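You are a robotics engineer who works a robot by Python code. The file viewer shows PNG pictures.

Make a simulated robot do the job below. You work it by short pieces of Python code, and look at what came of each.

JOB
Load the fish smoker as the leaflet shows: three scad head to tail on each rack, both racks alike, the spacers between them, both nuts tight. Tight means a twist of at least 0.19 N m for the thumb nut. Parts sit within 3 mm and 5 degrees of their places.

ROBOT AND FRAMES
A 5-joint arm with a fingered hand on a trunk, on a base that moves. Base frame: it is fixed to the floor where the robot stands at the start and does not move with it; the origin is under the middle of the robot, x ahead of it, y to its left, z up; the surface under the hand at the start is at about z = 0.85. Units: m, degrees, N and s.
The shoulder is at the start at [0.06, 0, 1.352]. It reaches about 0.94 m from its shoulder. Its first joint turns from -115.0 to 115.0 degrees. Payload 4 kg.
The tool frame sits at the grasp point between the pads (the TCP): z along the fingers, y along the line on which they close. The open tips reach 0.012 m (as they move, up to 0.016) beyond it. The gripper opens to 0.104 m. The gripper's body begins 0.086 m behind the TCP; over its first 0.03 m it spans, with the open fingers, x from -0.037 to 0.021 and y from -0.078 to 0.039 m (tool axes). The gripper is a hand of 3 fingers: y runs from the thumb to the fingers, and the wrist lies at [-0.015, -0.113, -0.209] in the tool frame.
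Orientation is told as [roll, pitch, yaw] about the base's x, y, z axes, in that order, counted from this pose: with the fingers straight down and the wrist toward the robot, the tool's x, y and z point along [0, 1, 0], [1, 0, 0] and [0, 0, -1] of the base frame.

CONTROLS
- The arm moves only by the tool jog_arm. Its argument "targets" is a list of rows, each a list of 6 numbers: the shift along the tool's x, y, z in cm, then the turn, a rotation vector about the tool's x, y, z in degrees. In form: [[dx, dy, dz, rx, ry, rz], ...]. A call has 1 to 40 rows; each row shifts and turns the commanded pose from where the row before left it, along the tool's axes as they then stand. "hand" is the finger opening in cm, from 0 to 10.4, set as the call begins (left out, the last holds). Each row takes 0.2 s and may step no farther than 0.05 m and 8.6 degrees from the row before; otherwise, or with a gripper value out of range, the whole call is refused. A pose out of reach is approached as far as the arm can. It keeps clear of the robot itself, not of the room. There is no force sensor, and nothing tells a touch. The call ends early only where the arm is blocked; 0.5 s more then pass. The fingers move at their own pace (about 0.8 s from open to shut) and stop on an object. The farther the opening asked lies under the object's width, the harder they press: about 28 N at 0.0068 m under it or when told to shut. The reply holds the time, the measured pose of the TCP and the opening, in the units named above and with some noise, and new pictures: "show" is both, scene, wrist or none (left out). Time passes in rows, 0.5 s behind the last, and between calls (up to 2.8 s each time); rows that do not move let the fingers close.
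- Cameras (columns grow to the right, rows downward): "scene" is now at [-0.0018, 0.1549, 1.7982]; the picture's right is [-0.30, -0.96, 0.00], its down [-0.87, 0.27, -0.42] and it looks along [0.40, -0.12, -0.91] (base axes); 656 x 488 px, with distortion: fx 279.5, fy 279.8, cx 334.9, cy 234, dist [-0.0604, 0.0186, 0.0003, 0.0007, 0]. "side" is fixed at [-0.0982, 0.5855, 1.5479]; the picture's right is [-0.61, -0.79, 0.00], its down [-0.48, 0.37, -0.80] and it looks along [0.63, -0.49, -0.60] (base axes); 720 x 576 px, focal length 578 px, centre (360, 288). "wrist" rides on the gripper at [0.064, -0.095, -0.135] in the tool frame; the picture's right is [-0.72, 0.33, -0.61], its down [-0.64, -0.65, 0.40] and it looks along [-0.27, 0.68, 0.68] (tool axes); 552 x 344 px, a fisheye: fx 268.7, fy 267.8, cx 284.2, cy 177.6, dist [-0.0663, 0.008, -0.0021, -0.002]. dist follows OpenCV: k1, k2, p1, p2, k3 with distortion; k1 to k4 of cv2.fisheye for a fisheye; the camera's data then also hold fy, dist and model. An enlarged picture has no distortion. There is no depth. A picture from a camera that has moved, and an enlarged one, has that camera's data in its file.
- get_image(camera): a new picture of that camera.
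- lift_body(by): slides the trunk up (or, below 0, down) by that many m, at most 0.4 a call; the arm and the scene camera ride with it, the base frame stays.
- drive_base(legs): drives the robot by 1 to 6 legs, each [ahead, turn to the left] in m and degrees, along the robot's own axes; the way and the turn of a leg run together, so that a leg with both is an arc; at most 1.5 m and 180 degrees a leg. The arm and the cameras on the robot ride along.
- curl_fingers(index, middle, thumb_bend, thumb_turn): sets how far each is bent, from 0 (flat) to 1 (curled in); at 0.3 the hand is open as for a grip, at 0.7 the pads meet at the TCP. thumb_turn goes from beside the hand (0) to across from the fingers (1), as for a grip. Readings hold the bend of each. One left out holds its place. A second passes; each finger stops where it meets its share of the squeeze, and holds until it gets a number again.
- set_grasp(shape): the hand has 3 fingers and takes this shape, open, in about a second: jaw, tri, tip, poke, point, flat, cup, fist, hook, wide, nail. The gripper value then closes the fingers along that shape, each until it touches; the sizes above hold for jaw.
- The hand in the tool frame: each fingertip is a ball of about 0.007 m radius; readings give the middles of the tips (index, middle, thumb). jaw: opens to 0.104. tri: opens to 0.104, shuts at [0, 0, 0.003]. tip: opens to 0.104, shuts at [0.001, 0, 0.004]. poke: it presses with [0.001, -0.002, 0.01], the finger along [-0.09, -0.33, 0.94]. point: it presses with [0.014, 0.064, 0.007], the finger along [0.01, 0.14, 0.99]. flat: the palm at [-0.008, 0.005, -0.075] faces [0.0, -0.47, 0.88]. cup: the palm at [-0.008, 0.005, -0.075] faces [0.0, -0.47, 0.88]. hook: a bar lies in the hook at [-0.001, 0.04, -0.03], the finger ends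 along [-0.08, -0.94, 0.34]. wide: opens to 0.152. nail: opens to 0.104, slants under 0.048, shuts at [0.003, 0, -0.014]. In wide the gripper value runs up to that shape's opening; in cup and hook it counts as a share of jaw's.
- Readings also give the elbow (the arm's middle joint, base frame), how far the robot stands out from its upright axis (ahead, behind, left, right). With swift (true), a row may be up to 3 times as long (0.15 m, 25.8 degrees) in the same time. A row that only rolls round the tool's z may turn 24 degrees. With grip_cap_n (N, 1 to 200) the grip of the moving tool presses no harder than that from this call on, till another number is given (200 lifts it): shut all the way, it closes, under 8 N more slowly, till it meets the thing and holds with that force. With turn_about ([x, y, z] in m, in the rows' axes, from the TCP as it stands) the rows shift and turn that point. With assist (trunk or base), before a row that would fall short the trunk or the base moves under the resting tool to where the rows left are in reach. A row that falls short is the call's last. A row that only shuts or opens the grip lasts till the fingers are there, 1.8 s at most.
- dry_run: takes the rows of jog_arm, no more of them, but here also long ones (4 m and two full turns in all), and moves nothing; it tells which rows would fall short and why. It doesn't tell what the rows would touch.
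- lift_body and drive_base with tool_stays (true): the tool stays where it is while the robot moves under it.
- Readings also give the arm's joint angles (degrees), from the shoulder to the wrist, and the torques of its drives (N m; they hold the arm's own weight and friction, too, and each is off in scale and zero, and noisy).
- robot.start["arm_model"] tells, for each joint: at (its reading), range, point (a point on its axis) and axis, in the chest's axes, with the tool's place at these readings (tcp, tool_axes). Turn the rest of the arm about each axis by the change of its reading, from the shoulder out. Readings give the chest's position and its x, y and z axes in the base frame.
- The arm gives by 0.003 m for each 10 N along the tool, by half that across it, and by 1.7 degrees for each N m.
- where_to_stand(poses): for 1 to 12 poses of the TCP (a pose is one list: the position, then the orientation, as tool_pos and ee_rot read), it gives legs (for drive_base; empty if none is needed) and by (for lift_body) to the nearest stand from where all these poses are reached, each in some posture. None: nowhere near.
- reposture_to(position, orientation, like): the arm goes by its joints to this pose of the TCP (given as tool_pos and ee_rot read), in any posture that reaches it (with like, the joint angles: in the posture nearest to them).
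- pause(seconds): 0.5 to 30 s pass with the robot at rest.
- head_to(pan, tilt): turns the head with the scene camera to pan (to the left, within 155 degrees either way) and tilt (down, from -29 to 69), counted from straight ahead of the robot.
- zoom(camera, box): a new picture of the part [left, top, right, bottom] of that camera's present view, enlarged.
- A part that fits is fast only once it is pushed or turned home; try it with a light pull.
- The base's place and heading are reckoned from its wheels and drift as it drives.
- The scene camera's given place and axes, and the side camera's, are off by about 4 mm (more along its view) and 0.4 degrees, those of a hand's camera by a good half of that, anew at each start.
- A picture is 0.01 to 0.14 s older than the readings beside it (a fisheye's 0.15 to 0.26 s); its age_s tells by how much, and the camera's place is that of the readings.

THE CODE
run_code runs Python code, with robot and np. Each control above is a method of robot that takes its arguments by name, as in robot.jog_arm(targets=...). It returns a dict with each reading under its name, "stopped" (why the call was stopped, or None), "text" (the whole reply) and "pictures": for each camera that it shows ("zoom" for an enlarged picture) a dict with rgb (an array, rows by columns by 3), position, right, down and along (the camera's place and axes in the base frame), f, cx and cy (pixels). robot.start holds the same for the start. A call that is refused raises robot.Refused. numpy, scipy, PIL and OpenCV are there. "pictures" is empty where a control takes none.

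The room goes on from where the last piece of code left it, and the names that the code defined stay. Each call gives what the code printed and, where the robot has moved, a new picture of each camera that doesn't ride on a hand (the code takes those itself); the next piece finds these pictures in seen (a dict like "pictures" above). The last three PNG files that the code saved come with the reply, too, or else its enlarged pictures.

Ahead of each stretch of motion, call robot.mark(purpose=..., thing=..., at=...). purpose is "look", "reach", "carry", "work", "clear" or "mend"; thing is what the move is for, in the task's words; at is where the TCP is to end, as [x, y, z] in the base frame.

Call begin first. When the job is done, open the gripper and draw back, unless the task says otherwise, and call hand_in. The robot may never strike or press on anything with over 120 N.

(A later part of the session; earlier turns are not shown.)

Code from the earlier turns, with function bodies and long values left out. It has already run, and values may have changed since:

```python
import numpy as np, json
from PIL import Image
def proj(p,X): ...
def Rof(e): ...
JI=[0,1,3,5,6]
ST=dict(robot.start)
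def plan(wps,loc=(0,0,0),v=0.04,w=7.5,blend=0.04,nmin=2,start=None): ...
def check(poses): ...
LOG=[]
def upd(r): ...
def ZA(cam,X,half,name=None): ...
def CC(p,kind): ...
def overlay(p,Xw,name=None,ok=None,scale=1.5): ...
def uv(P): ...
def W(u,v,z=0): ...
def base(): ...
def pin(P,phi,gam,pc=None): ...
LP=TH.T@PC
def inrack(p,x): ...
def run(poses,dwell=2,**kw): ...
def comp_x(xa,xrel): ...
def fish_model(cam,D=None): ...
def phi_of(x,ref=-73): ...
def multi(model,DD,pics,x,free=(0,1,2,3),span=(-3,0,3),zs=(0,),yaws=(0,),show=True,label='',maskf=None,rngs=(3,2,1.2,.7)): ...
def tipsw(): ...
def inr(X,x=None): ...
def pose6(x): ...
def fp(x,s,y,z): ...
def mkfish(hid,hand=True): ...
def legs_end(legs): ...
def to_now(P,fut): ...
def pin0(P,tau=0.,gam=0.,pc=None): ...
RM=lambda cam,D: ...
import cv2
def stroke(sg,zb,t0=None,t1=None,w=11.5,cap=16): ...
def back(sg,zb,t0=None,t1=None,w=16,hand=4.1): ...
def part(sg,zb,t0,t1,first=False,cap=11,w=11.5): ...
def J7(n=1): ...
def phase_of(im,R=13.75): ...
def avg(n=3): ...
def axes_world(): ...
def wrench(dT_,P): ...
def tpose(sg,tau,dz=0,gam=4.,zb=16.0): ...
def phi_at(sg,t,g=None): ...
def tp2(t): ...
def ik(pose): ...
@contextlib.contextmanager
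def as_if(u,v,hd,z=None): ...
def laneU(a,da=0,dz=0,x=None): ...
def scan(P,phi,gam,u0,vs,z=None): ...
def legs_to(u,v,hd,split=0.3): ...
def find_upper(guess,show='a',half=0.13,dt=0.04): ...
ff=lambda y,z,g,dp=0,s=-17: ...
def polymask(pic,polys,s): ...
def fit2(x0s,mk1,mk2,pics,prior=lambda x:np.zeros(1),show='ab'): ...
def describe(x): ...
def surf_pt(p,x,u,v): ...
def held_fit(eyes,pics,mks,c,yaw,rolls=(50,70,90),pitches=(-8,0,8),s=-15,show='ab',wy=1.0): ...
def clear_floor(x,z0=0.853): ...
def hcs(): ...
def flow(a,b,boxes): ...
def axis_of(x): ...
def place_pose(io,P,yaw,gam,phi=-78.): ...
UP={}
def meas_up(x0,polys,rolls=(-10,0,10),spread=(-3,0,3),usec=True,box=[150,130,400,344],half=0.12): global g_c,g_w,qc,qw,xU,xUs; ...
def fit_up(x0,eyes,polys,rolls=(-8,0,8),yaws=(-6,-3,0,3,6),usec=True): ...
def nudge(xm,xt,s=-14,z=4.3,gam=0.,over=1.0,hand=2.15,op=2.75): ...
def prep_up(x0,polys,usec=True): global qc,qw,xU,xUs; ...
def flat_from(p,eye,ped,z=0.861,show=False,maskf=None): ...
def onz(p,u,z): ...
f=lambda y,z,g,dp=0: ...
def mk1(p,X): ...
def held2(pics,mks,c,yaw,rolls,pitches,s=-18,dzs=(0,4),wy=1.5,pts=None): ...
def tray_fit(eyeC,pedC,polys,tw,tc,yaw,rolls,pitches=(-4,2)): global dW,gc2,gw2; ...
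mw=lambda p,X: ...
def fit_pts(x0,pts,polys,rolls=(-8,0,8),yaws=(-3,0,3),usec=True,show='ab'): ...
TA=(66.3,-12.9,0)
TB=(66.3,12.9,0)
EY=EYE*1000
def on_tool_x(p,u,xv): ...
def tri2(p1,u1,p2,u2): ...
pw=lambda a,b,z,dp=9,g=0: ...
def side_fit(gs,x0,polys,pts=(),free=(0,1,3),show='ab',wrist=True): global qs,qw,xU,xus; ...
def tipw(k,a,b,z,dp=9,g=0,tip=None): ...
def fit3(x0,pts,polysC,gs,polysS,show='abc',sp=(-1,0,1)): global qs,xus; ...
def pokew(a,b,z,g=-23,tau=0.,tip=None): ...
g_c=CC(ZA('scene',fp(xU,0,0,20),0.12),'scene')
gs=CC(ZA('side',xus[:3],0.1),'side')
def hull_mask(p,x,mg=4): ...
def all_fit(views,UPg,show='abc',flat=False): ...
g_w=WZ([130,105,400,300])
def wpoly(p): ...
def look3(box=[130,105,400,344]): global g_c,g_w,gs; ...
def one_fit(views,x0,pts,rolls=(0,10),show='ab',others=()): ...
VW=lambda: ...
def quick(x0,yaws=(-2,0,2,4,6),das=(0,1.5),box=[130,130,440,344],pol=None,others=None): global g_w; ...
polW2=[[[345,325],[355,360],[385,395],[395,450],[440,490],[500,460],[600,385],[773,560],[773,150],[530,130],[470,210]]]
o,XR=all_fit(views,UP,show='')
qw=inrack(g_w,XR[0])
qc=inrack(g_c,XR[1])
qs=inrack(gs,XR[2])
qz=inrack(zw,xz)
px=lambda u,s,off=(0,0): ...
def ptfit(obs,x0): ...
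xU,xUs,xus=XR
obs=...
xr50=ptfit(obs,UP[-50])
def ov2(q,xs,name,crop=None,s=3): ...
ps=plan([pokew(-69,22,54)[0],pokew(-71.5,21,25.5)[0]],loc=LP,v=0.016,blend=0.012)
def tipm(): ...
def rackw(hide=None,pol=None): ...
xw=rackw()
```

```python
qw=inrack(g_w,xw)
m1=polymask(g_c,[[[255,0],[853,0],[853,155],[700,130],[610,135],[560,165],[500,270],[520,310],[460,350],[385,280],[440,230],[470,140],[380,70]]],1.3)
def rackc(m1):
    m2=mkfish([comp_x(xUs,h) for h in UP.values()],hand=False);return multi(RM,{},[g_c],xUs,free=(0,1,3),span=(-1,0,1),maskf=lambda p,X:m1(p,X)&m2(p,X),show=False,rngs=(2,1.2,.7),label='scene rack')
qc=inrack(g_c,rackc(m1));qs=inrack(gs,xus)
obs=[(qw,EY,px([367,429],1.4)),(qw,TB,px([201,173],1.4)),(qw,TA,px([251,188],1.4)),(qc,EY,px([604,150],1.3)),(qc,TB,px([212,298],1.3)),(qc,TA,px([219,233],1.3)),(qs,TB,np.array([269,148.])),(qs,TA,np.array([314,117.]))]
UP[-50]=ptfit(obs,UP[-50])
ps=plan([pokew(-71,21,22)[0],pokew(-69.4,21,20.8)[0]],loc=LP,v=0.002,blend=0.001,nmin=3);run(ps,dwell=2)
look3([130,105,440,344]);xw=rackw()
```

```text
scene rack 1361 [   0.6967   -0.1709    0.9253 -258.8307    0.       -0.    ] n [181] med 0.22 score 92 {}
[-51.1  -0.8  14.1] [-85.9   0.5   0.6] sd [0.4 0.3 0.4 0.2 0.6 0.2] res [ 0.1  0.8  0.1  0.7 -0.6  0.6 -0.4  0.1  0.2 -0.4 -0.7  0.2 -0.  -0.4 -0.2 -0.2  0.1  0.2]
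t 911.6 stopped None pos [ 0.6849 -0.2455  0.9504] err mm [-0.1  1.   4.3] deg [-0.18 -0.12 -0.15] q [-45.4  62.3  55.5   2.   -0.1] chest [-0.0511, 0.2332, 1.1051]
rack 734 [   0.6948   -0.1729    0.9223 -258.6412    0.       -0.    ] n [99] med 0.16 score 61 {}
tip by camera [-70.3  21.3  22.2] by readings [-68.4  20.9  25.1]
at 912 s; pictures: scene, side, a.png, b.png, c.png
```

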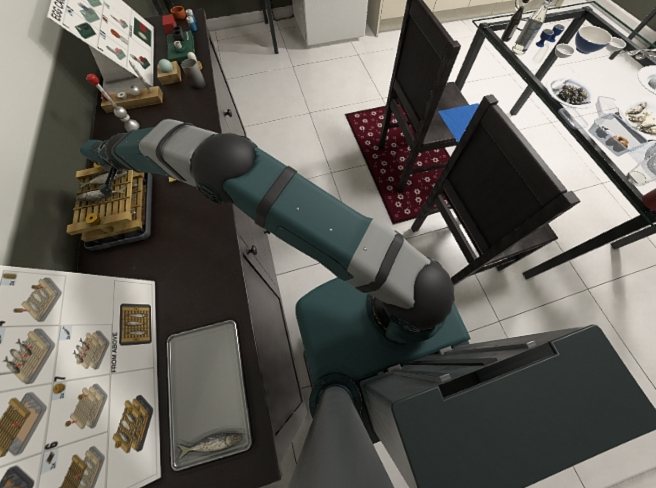

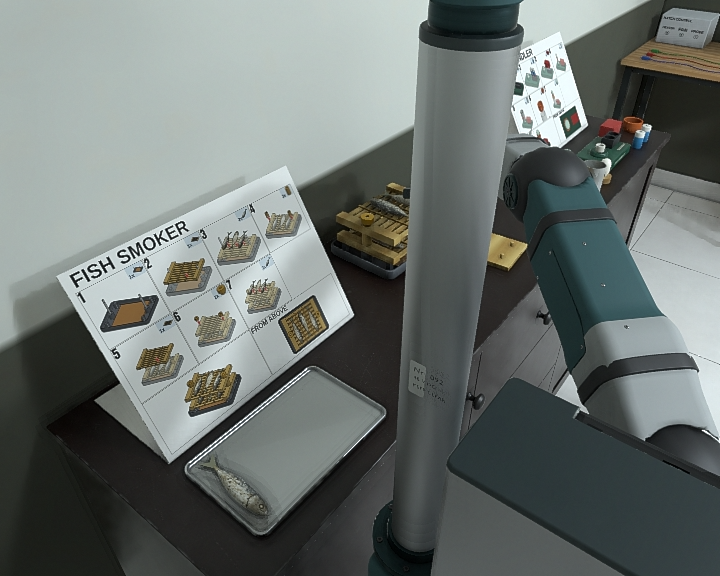

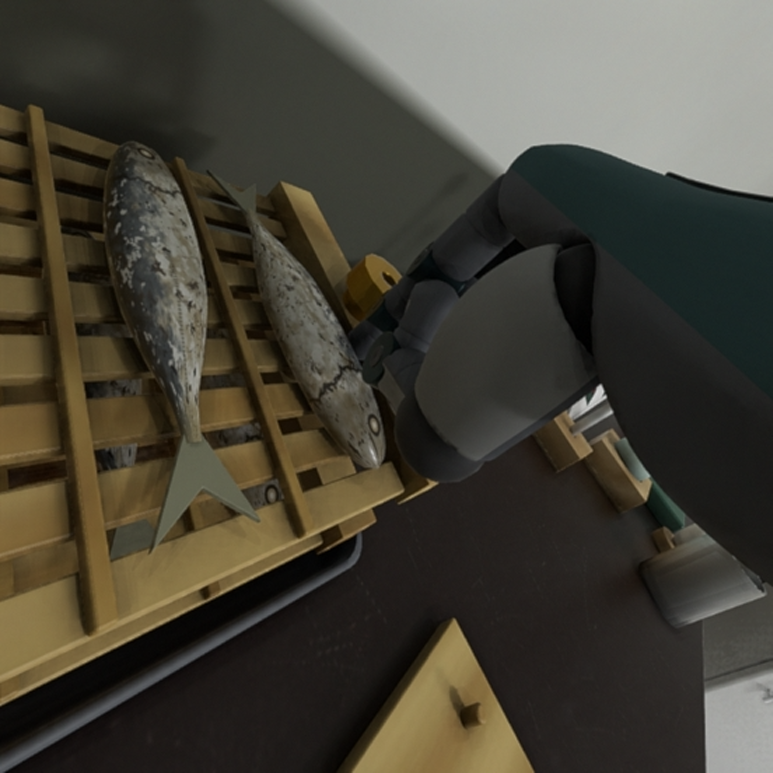

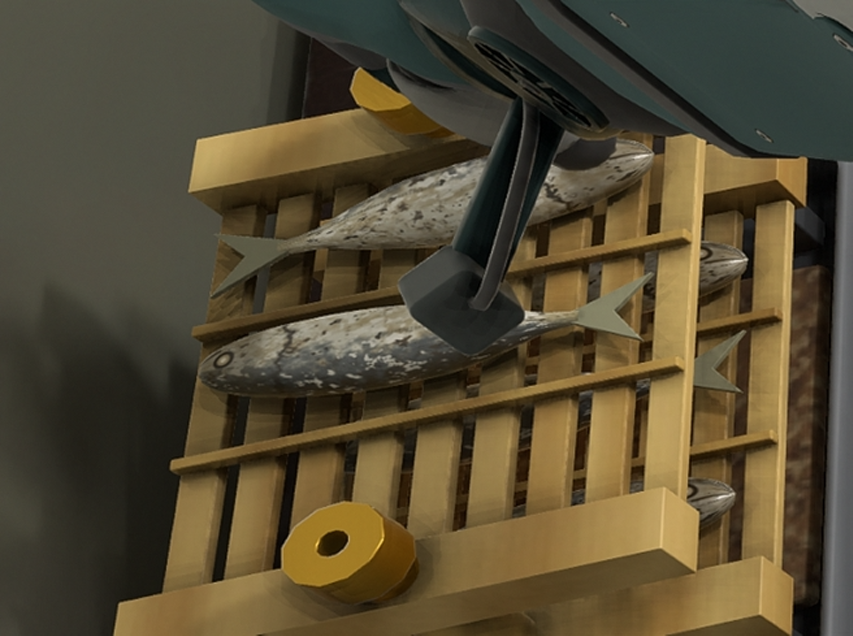

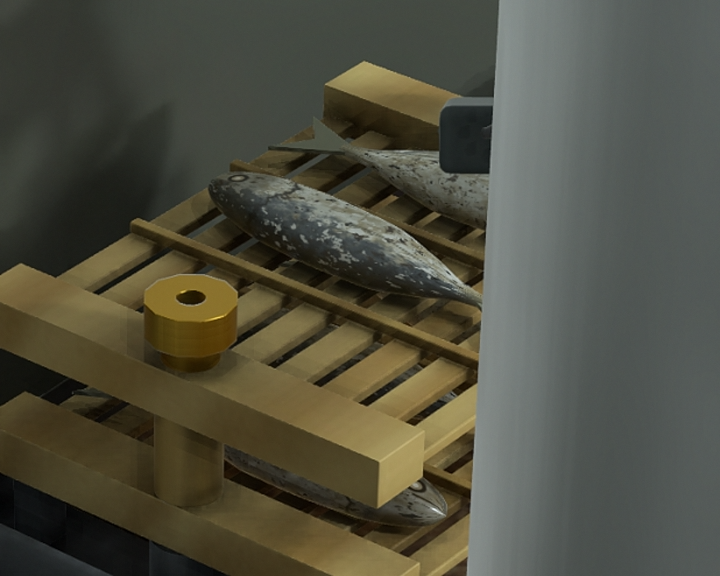

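```python
print(np.array(ST['joint torques'])[JI],np.array(LOG[-2]['joint torques'])[JI])
ps=plan([pokew(-69.8,21,23.8)[0]],loc=LP,v=0.003,nmin=2);ps+=[ps[-1]]
ps+=plan([pokew(-66.9,21,23.6)[0]],loc=LP,v=0.0015,nmin=3,start=ps[-1]);run(ps,dwell=2)
look3([130,105,440,344]);xw=rackw();print(np.array(ST['joint torques'])[JI])
```

```text
[  0.72 -22.16  -8.28  -0.76  -0.07] [  0.81 -24.29  -9.02  -1.1   -0.05]
t 913.7 stopped None pos [ 0.6839 -0.2443  0.9517] err mm [-0.6 -0.2  2.8] deg [-0.08  0.05 -0.07] q [-45.5  61.8  56.2   1.9   0. ] chest [-0.0509, 0.2331, 1.1051]
rack 774 [   0.6946   -0.1729    0.9238 -258.4433    0.       -0.    ] n [94] med 0.16 score 61 {}
tip by camera [-67.8  21.4  23.5] by readings [-67.   21.7  26.4]
[  0.64 -23.5   -9.16  -1.    -0.04]
at 914 s; pictures: scene, side, a.png, b.png, c.png
```

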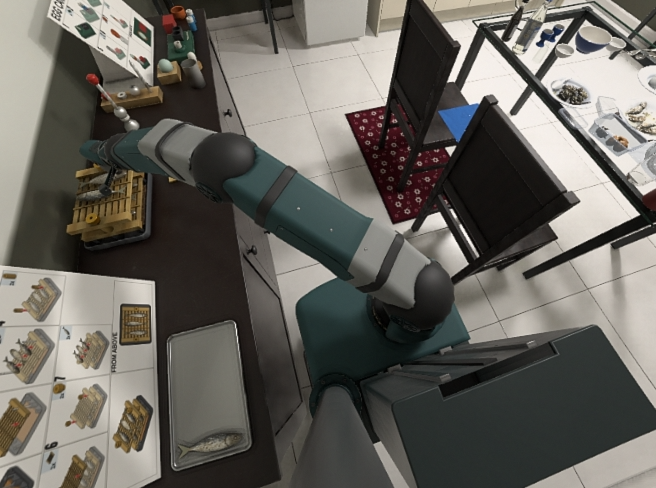

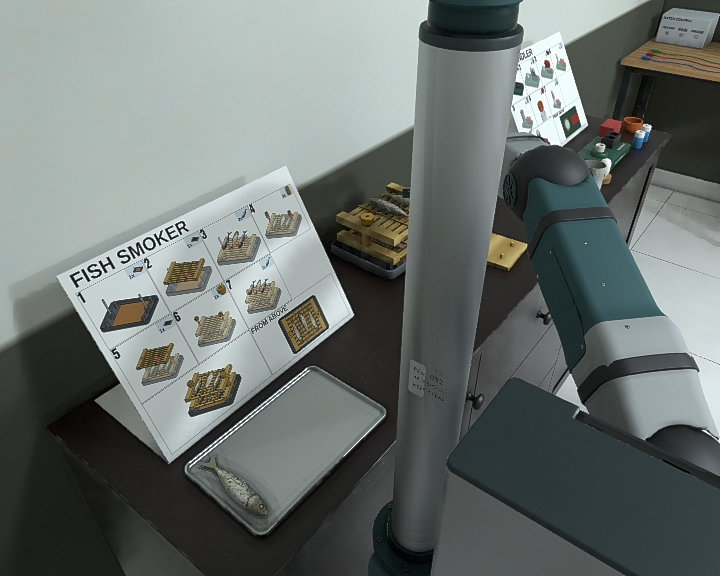

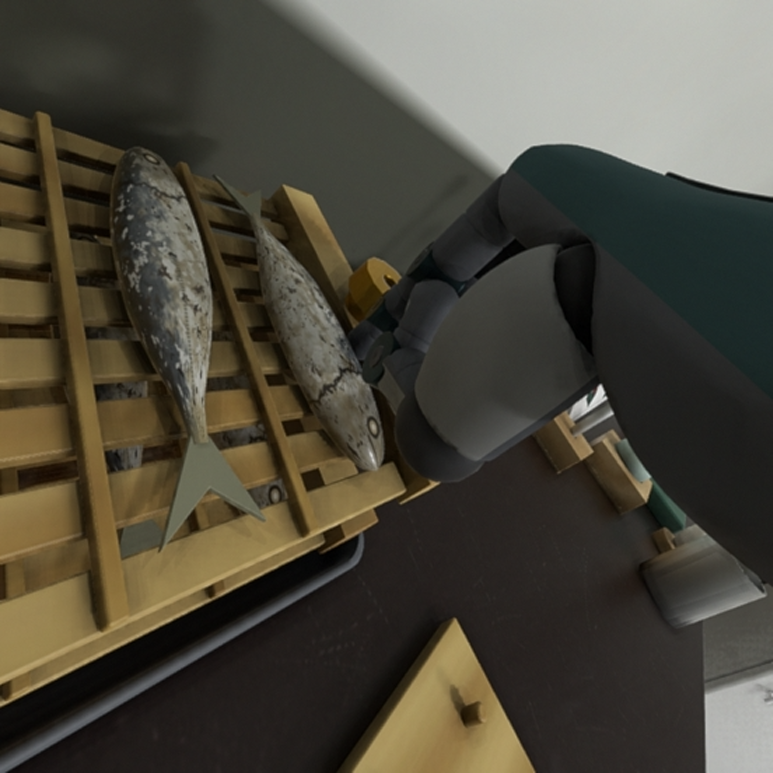

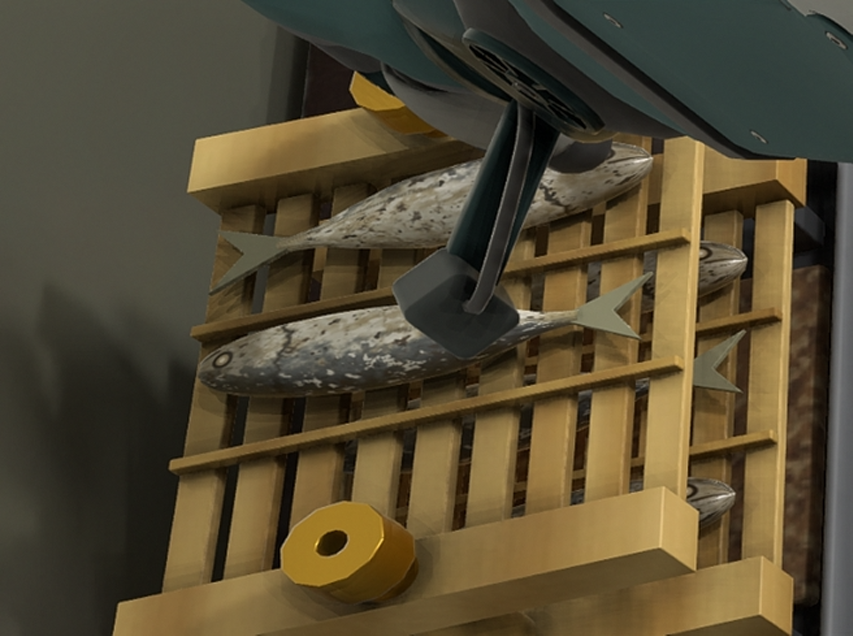

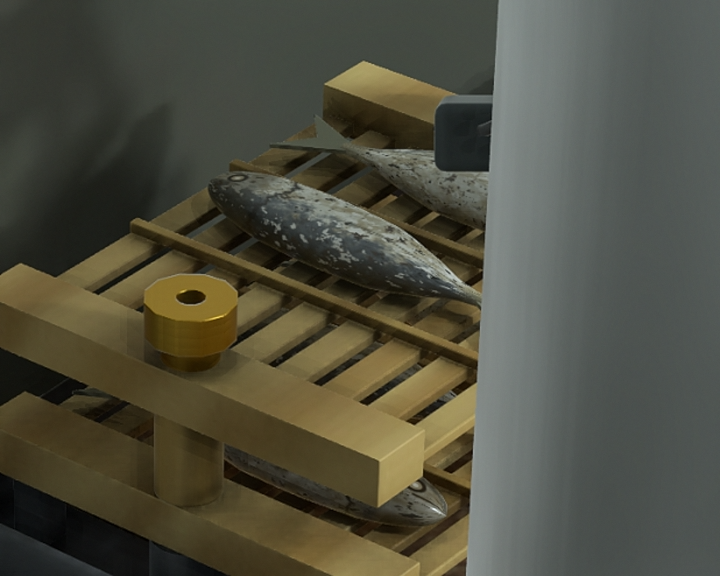

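```python
def refit_views(m1c):
    global qw,qc,qs,xus
    qw=inrack(g_w,xw);qc=inrack(g_c,rackc(m1c))
    m1=polymask(gs,[[[465,0],[720,0],[720,576],[465,576]],[[430,90],[500,90],[500,180],[430,180]]],1.);m2=mkfish([comp_x(xus,h) for h in UP.values()],hand=False)
    xus=multi(RM,{},[gs],xus,free=(0,1,3),span=(-1,0,1),maskf=lambda p,X:m1(p,X)&m2(p,X),show=False,rngs=(2,1.2,.7),label='side rack');qs=inrack(gs,xus)
m1=polymask(g_c,[[[235,0],[853,0],[853,165],[700,145],[610,145],[560,175],[505,280],[525,320],[460,365],[388,290],[440,240],[480,150],[380,70]]],1.3)
refit_views(m1)
obs=[(qw,EY,px([373,426],1.4)),(qw,TB,px([214,175],1.4)),(qw,TA,px([262,190],1.4)),(qc,TB,px([210,293],1.3)),(qc,TA,px([222,231],1.3)),(qs,TB,np.array([271,144.])),(qs,TA,np.array([316,115.]))]
x=ptfit(obs,UP[-50])
ov2(qw,[x],'a.png',(130,105,310,350),4);ov2(qc,[x],'b.png',(150,90,520,240),3)
```

```text
scene rack 1361 [   0.6971   -0.171     0.9253 -258.7156    0.       -0.    ] n [177] med 0.23 score 94 {}
side rack 939 [  0.7212  -0.1318   0.9265 103.1763  -0.       0.    ] n [130] med 0.16 score 82 {}
[-50.5  -0.8  14.3] [-88.2   1.8   1.1] sd [0.6 0.3 0.4 0.4 0.7 0.3] res [ 0.   0.3  0.   0.  -0.9  0.8  0.1 -0.  -0.8 -0.5 -0.2 -0.   0.5  0.3  0.3  0.3]
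at 914 s; pictures: a.png, b.png
```

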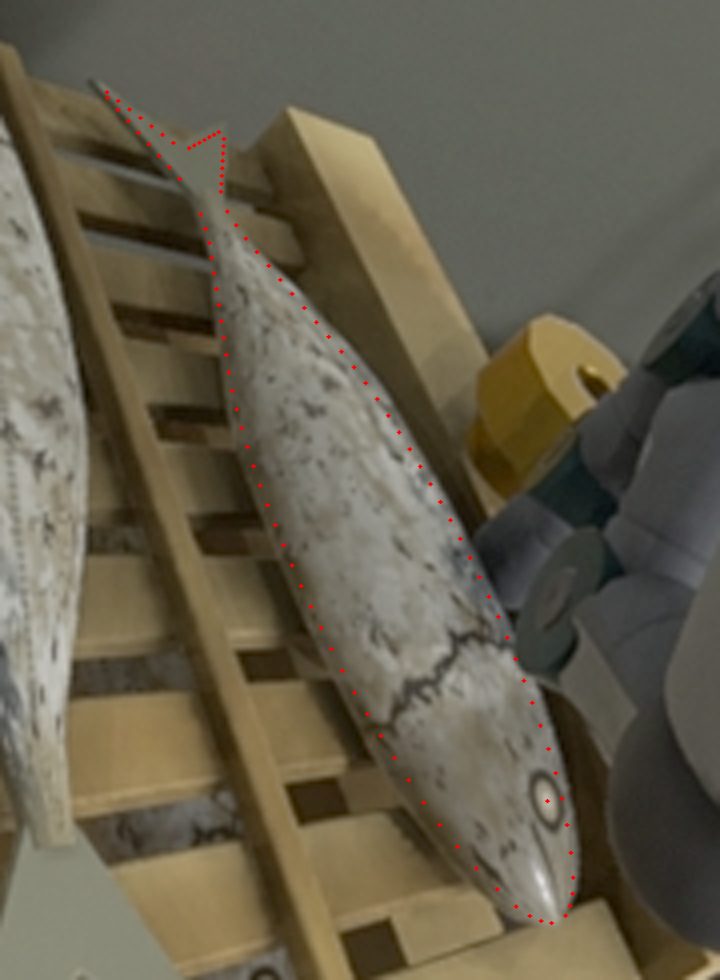

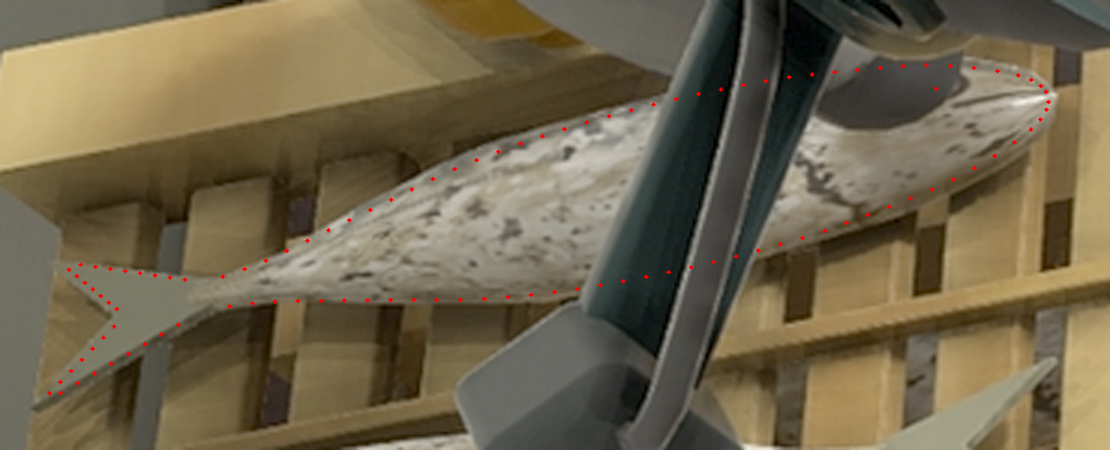

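```python
UP[-50]=x
robot.mark(purpose='mend',thing='middle scad on the upper rack (4 degrees off)',at=fp(xU,10,38,16).tolist())
ps=plan([pokew(-68.5,21,30)[0],pokew(-62,23,44)[0],pokew(16.5,38,44)[0],pokew(16.8,38,16.2)[0]],loc=LP,v=0.018,blend=0.010);check(ps)
ps+=plan([pokew(11.0,38,16.0)[0]],loc=LP,v=0.0025,nmin=3,start=ps[-1]);run(ps,dwell=2)
look3([130,105,440,344]);xw=rackw();print(np.array(ST['joint torques'])[JI])
```

```text
n 9 reach 0.582..0.649 roll [0. 0.] az [-31. -27.]
t 917.0 stopped None pos [ 0.6518 -0.1706  0.9426] err mm [-0.7  0.6  1.3] deg [-0.26 -0.09  0.19] q [-48.9  51.3  78.4  -9.9  -0.4] chest [-0.0509, 0.2331, 1.1051]
rack 946 [   0.6952   -0.1731    0.9242 -258.6847    0.       -0.    ] n [141] med 0.23 score 71 {}
tip by camera [10.3 38.8 15.5] by readings [11.8 38.6 17.3]
[  0.72 -21.72  -8.37  -1.12  -0.04]
at 917 s; pictures: scene, side, a.png, b.png, c.png
```

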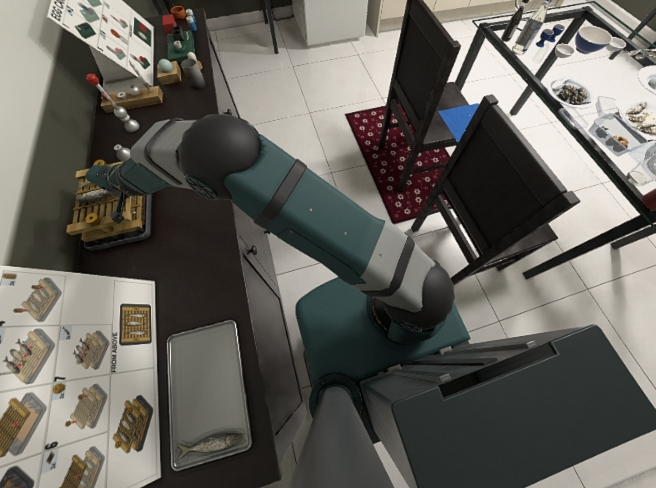

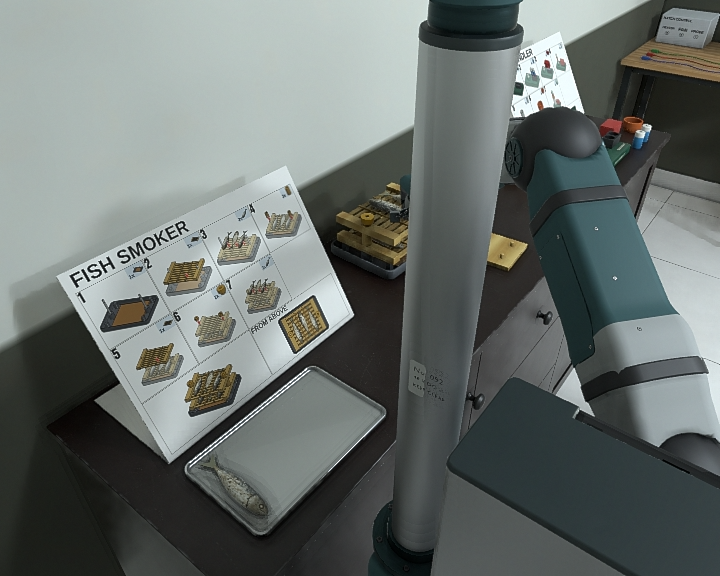

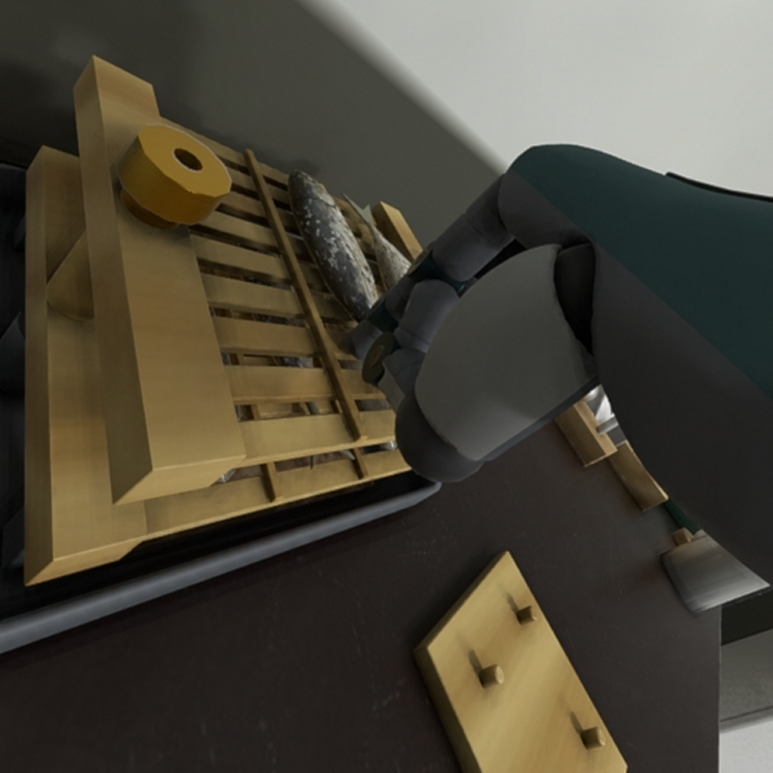

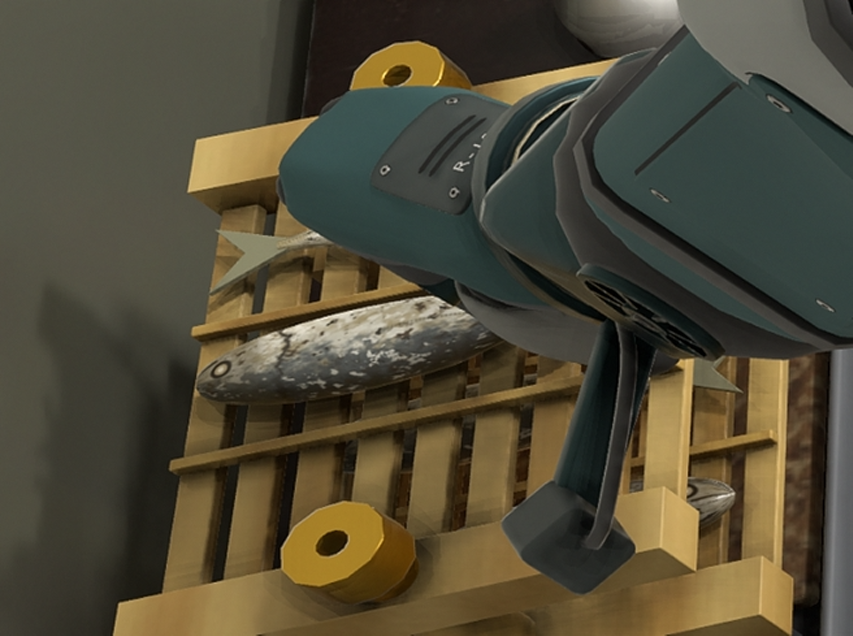

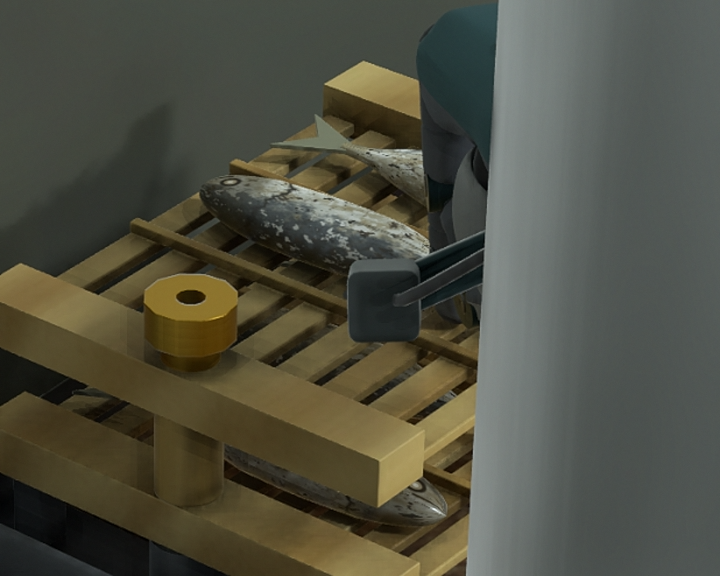

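```python
m1=polymask(g_c,[[[275,190],[320,95],[500,95],[660,40],[680,0],[853,0],[853,355],[680,365],[640,470],[640,600],[500,560],[555,470],[590,365],[460,320]]],1.3)
qc=inrack(g_c,rackc(m1));qs=inrack(gs,xus)
print('eye',tri2(qc,px([220,368],1.3),qs,np.array([231,182.])),np.round(1000*onz(qc,px([220,368],1.3),0.0192),1),np.round(1000*onz(qc,px([223,359],1.3),0.0192),1))
import linecache
ks=[k for k in linecache.cache if 'site-packages' not in k and 'lib/python' not in k]
print(len(ks),ks[-3:])
hits=[k for k in ks if len(linecache.cache[k])>2 and any('to_now(' in l for l in linecache.cache[k][2])]
print(hits)
```

```text
scene rack 1145 [   0.6974   -0.1709    0.9253 -258.573     0.       -0.    ] n [133] med 0.17 score 81 {}
eye (array([ -0.7, -55.3,  18.2]), np.float64(0.05)) [  0.1 -54.5  19.2] [ -3.1 -54.   19.2]
468 ['code464', 'code465', 'code466']
['code195', 'code196', 'code245', 'code332', 'code374', 'code415', 'code466']
at 917 s; pictures: none, as the robot has not moved
```

```python
UP[0]=np.array([-0.0009,0.0,0.014,90.8,0,0])
F1=np.array([0.366,0.411,0.8605,9.3,0,0])
g=CC(ZA('scene',F1[:3],0.1),'scene');t,R=pose6(F1);overlay(g,fish_model(R.T@(g['position']-t))[0]@R.T+t,'a.png')
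print(uv(F1[:3]),base())
for vP in(0.72,0.74,0.76):
    d=vP-base()[1];fut=legs_end([[-d,0]]);q=uv(np.array(fut[:2]))
    with as_if(q[0],q[1],fut[2]):
        print(vP,q,[(round(pin(fp(F1,-18,y,8),phi_of(F1)+dp,g_)[1],1),round(float(pin(fp(F1,-18,y,8),phi_of(F1)+dp,g_)[2]['reach']),3)) for y,dp,g_ in((0,0,2),(-14,4,2),(-20,1,11),(-14,4,6))])
```

```text
[0.4572 0.3063] [  0.0102   0.2411 -76.7   ]
0.72 [0.0202 0.7199] [(66.2, 0.359), (48.9, 0.372), (42.5, 0.394), (44.1, 0.382)]
0.74 [0.0206 0.7399] [(59.6, 0.37), (45.7, 0.388), (39.5, 0.413), (41.2, 0.4)]
0.76 [0.0211 0.7599] [(54.8, 0.384), (43.0, 0.405), (37.0, 0.433), (38.7, 0.418)]
at 917 s; pictures: a.png
```

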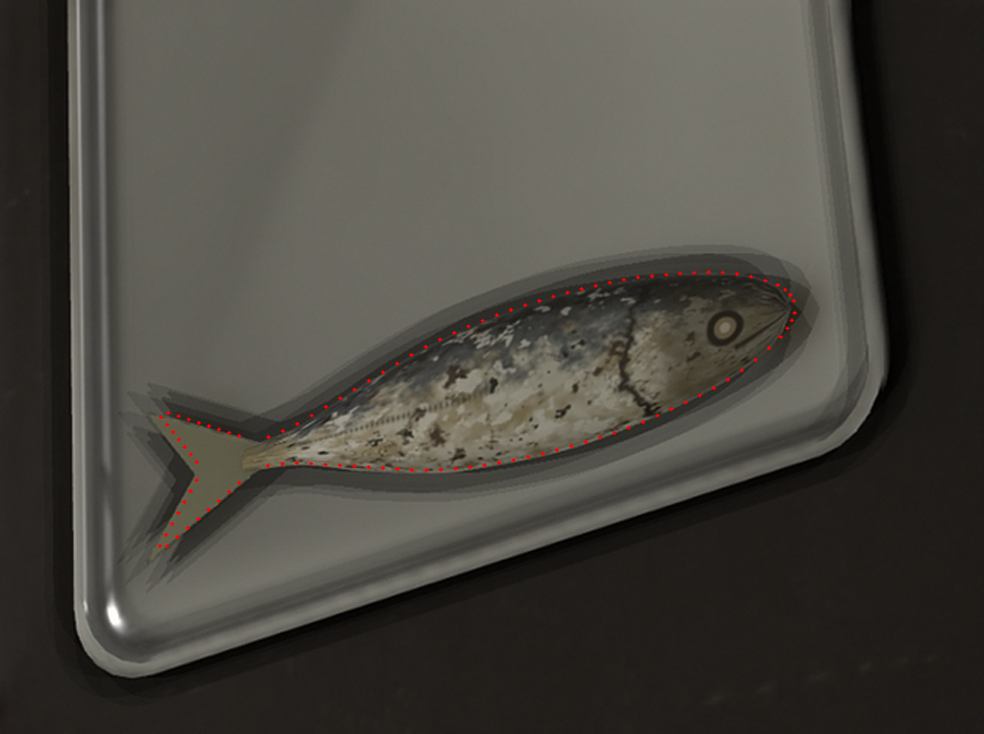

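```python
vP=0.755;d=vP-base()[1];fut=legs_end([[-d,0]])
Ph=fp(F1,-19,0,36);phH=phi_of(F1)+3
Pn=to_now(Ph,fut);wEnd,tau,inf=pin(Pn,phH,2);print(tau,inf,uv(Pn))
robot.mark(purpose='clear',thing='middle scad on the upper rack',at=W(0.535,-0.25,1.0).tolist())
wM=pin0(W(0.535,-0.25,1.0),25,-8)[0]
ps=plan([pokew(15.5,38,21)[0],pokew(16,42,56)[0],wM],loc=LP,v=0.025,blend=0.012);check(ps)
for p in ps: print(inr(p[0]+np.array(ST['fingertips']+[[0.064,-0.095,-0.135]])[[0,2,3]]@p[1].T,xU).tolist())
ps2=plan([pin0(W(0.47,-0.205,0.95),42,0)[0],wEnd],loc=LP,v=0.035,blend=0.04,start=ps[-1]);check(ps2)
for p in ps2: print(np.round(uv(p[0]),3),round(p[0][2],3))
```

```text
48.35621430540263 {'az': np.float64(-32.02418598584244), 'roll': np.float64(-63.53581609985805), 'lat': np.float64(3.4744098139209513e-14), 'reach': np.float64(0.37815660291164455)} [ 0.4276 -0.2058]
n 8 reach 0.513..0.582 roll [  0. -33.] az [-28. -27.]
[[15.2, 38.4, 24.4], [32.1, 51.9, 62.8], [153.0, 110.0, 113.1]]
[[15.8, 40.6, 43.6], [32.7, 54.0, 82.0], [153.7, 112.0, 132.3]]
[[26.2, 50.0, 59.3], [41.0, 63.7, 98.4], [160.7, 118.0, 155.7]]
[[41.4, 61.8, 64.1], [53.1, 76.2, 104.1], [169.7, 125.2, 171.4]]
[[56.5, 73.7, 68.9], [65.2, 88.8, 109.3], [177.7, 132.6, 186.4]]
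[[71.6, 85.5, 73.6], [77.4, 101.6, 114.2], [184.8, 140.5, 200.7]]
[[81.6, 93.4, 76.8], [85.6, 110.2, 117.3], [189.0, 145.9, 209.8]]
[[86.6, 97.3, 78.3], [89.7, 114.5, 118.8], [191.0, 148.7, 214.2]]
n 7 reach 0.378..0.501 roll [-36. -64.] az [-28. -32.]
[ 0.526 -0.245] 0.997
[ 0.51  -0.234] 0.985
[ 0.49  -0.221] 0.97
[ 0.469 -0.21 ] 0.951
[ 0.446 -0.205] 0.926
[ 0.432 -0.206] 0.908
[ 0.425 -0.206] 0.899
at 917 s; pictures: none, as the robot has not moved
```

```python
run(ps,dwell=0)
robot.mark(purpose='reach',thing='last scad, for the left lane of the upper rack',at=[float(a) for a in fp(F1,-19,0,8)])
r=robot.set_grasp(shape='tip');upd(r);print(ST['fingertips'])
run(ps2,dwell=0,hand=1.75,grip_cap_n=5);print(ST['fingertips'])
g_c=CC(ZA('scene',fp(xU,0,0,20),0.11),'scene');gM=g_c;Image.fromarray(cv2.resize(g_c['rgb'],None,fx=1.7,fy=1.7,interpolation=cv2.INTER_CUBIC)).save('a.png')
gs=CC(ZA('side',xus[:3],0.1),'side');Image.fromarray(gs['rgb']).save('c.png')
```

```text
t 919.1 stopped None pos [ 0.5787 -0.1084  1.005 ] err mm [-0.4  0.2  1.9] deg [-0.1  -0.2   0.04] q [-49.4  32.5  98.1  -1.5  32.6] chest [-0.0508, 0.2331, 1.1051]
[[-0.0006, 0.0545, 0.0035], [-0.0085, -0.0045, -0.0471], [0.0001, -0.056, 0.0023]]
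t 921.9 stopped None pos [ 0.4621 -0.092   0.9003] err mm [-0.8  0.8  1.5] deg [-0.11  0.03 -0.1 ] q [-44.6  35.6 126.9 -39.1  63.4] chest [-0.051, 0.2331, 1.1051]
[[0.0011, 0.0147, 0.0034], [-0.0085, -0.0045, -0.0471], [-0.0002, -0.0161, 0.0029]]
at 922 s; pictures: scene, side, a.png, c.png
```

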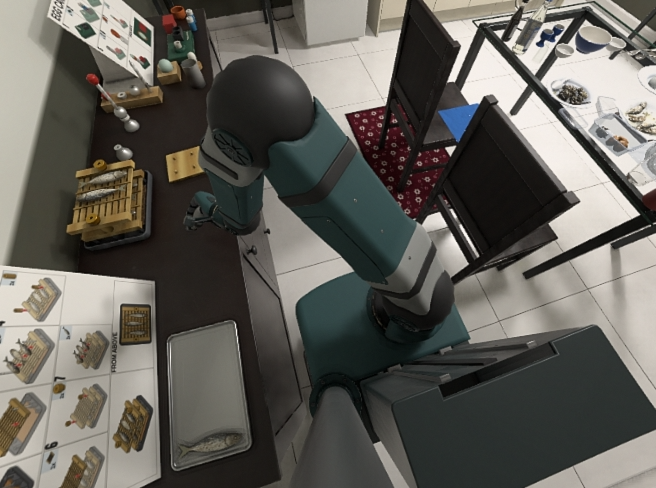

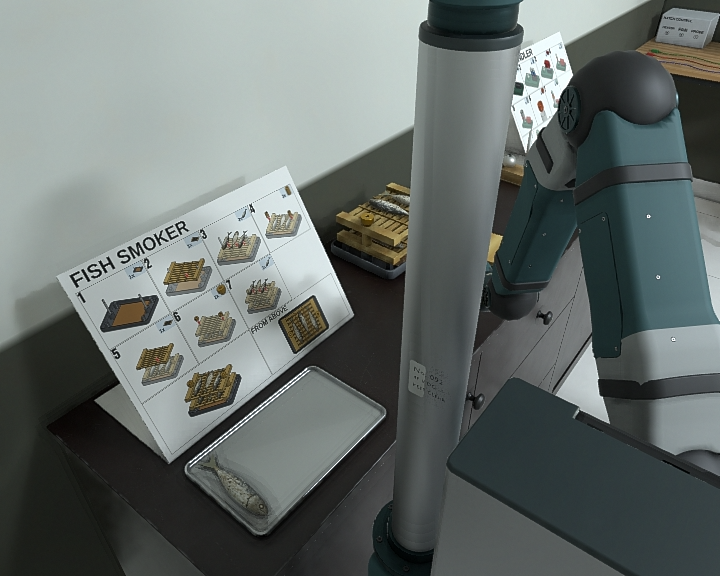

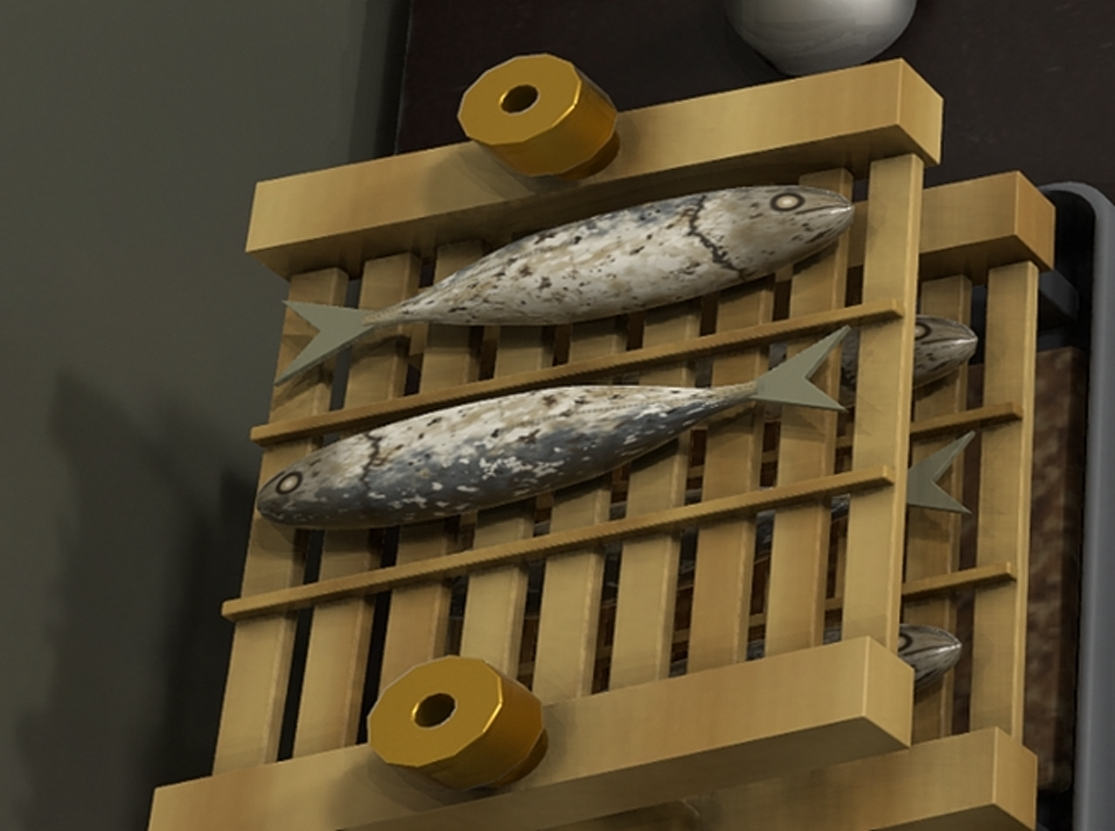

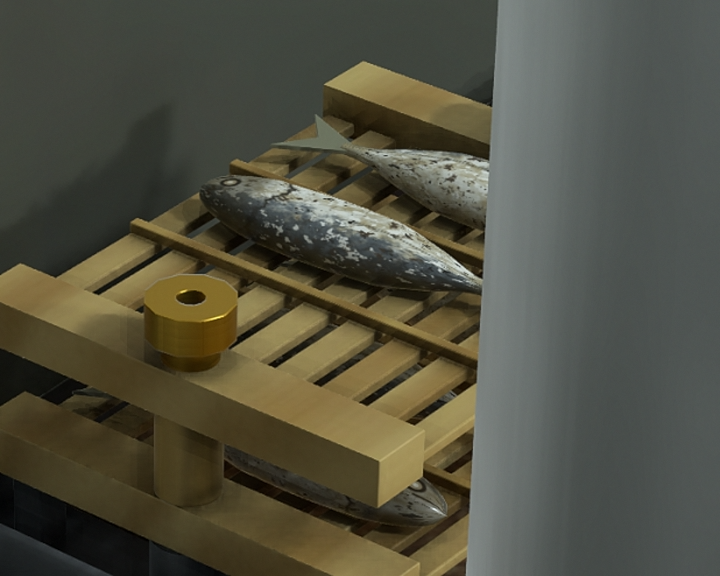

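```python
xUs=rackc(lambda p,X:np.ones(len(X),bool));qc=inrack(g_c,xUs);qs=inrack(gs,xus)
s=1.7
UP[0]=ptfit([(qc,EY,px([288,483],s)),(qc,TB,px([851,326],s)),(qc,TA,px([848,411],s)),(qs,EY,np.array([231,182.]))],UP[0])
UP[-50]=ptfit([(qc,EY,px([787,202],s)),(qc,TA,px([282,301],s)),(qc,TB,px([275,385],s)),(qs,TB,np.array([271,145.])),(qs,TA,np.array([316,115.]))],UP[-50])
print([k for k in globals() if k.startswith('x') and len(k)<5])
for nm,u in(('low right nose',[977,340]),('low mid tail r',[974,431]),('low mid tail l',[971,514]),('low left nose',[961,648])):
    print(nm,[np.round(1000*onz(qc,px(u,s),z),1).tolist() for z in(-0.030,-0.032,-0.034)])
print('low divider ends',[np.round(1000*onz(qc,px(u,s),z),1).tolist() for u in([1007,404],[1005,564]) for z in(-0.034,-0.036,-0.038)])
print('upper divider ends',[np.round(1000*onz(qc,px(u,s),0.0098),1).tolist() for u in([891,301],[883,466])])
```

```text
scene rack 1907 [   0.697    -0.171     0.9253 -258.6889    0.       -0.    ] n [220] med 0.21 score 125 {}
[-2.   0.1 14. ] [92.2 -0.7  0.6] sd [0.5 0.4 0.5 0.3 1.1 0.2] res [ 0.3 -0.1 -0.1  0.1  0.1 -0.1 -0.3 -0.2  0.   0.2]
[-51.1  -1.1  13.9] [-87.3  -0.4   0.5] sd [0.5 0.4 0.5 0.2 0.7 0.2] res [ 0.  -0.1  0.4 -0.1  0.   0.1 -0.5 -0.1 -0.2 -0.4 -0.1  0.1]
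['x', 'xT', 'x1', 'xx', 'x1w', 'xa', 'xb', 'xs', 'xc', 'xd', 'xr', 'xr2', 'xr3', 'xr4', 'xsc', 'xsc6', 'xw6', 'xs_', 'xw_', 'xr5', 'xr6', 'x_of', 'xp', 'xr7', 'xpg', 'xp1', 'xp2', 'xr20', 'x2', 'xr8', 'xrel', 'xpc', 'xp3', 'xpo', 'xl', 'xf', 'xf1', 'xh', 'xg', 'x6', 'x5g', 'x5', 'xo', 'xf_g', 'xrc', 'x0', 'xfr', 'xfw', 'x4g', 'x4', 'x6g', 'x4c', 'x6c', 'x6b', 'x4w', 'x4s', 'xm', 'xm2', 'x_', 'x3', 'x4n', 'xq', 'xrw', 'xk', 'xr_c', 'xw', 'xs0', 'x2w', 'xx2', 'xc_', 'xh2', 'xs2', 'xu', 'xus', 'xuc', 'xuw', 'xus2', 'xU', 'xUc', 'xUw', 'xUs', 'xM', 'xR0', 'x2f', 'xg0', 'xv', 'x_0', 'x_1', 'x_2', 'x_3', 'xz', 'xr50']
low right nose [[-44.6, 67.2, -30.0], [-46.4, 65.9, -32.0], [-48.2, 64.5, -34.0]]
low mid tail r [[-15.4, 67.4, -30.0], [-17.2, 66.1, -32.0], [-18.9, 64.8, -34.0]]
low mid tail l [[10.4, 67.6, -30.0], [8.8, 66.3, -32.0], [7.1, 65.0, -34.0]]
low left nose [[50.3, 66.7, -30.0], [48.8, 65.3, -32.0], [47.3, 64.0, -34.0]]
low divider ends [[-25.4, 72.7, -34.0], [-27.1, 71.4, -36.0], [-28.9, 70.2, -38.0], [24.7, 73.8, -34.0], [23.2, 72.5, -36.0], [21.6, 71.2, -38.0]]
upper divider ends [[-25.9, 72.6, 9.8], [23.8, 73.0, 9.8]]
at 922 s; pictures: none, as the robot has not moved
```

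```python
print('nose',tri2(qz,px([465,667],1.8),qc,px([977,340],1.7)))
print('eye',tri2(qw,px([275,494],1.4),qc,px([921,332],1.7)))
LOW={-50:np.array([-0.05,0,-0.030,-90,0,0]),0:np.array([0,0,-0.030,90,0,0]),50:np.array([0.05,0,-0.030,-90,0,0])}
def ov3(q,xs,name,crop=None,s=3,gam=0.55):
    im=q['rgb'];x0,y0,x1,y1=crop or (0,0,im.shape[1],im.shape[0]);im=cv2.resize(im[y0:y1,x0:x1],None,fx=s,fy=s,interpolation=cv2.INTER_CUBIC)
    im=np.clip(255*(im/255.)**gam,0,255).astype(np.uint8)
    for x,c in zip(xs,[(255,0,0),(0,255,0),(0,120,255),(255,0,255)]):
        t,R=pose6(x);pp=np.vstack([fish_model(R.T@(q['position']-t))[0],np.array(EY)/1e3])
        for u in proj(q,pp@R.T+t):
            u=((u-[x0,y0])+.5)*s-.5
            if np.abs(u).max()<5000: cv2.circle(im,tuple(int(round(a*16)) for a in u),22,c,-1,cv2.LINE_AA,4)
    Image.fromarray(im).save(name)
ov3(qz,list(LOW.values()),'a.png',(0,40,330,520),2.5)
ov3(qw,list(LOW.values()),'b.png',(0,120,260,440),3.6)
ov3(qc,list(LOW.values()),'c.png',(250,130,620,440),3)
```

```text
nose (array([-46.5,  65.9, -31.9]), np.float64(0.14))
eye (array([-51.5,  52.8, -30.2]), np.float64(0.26))
at 922 s; pictures: a.png, b.png, c.png
```

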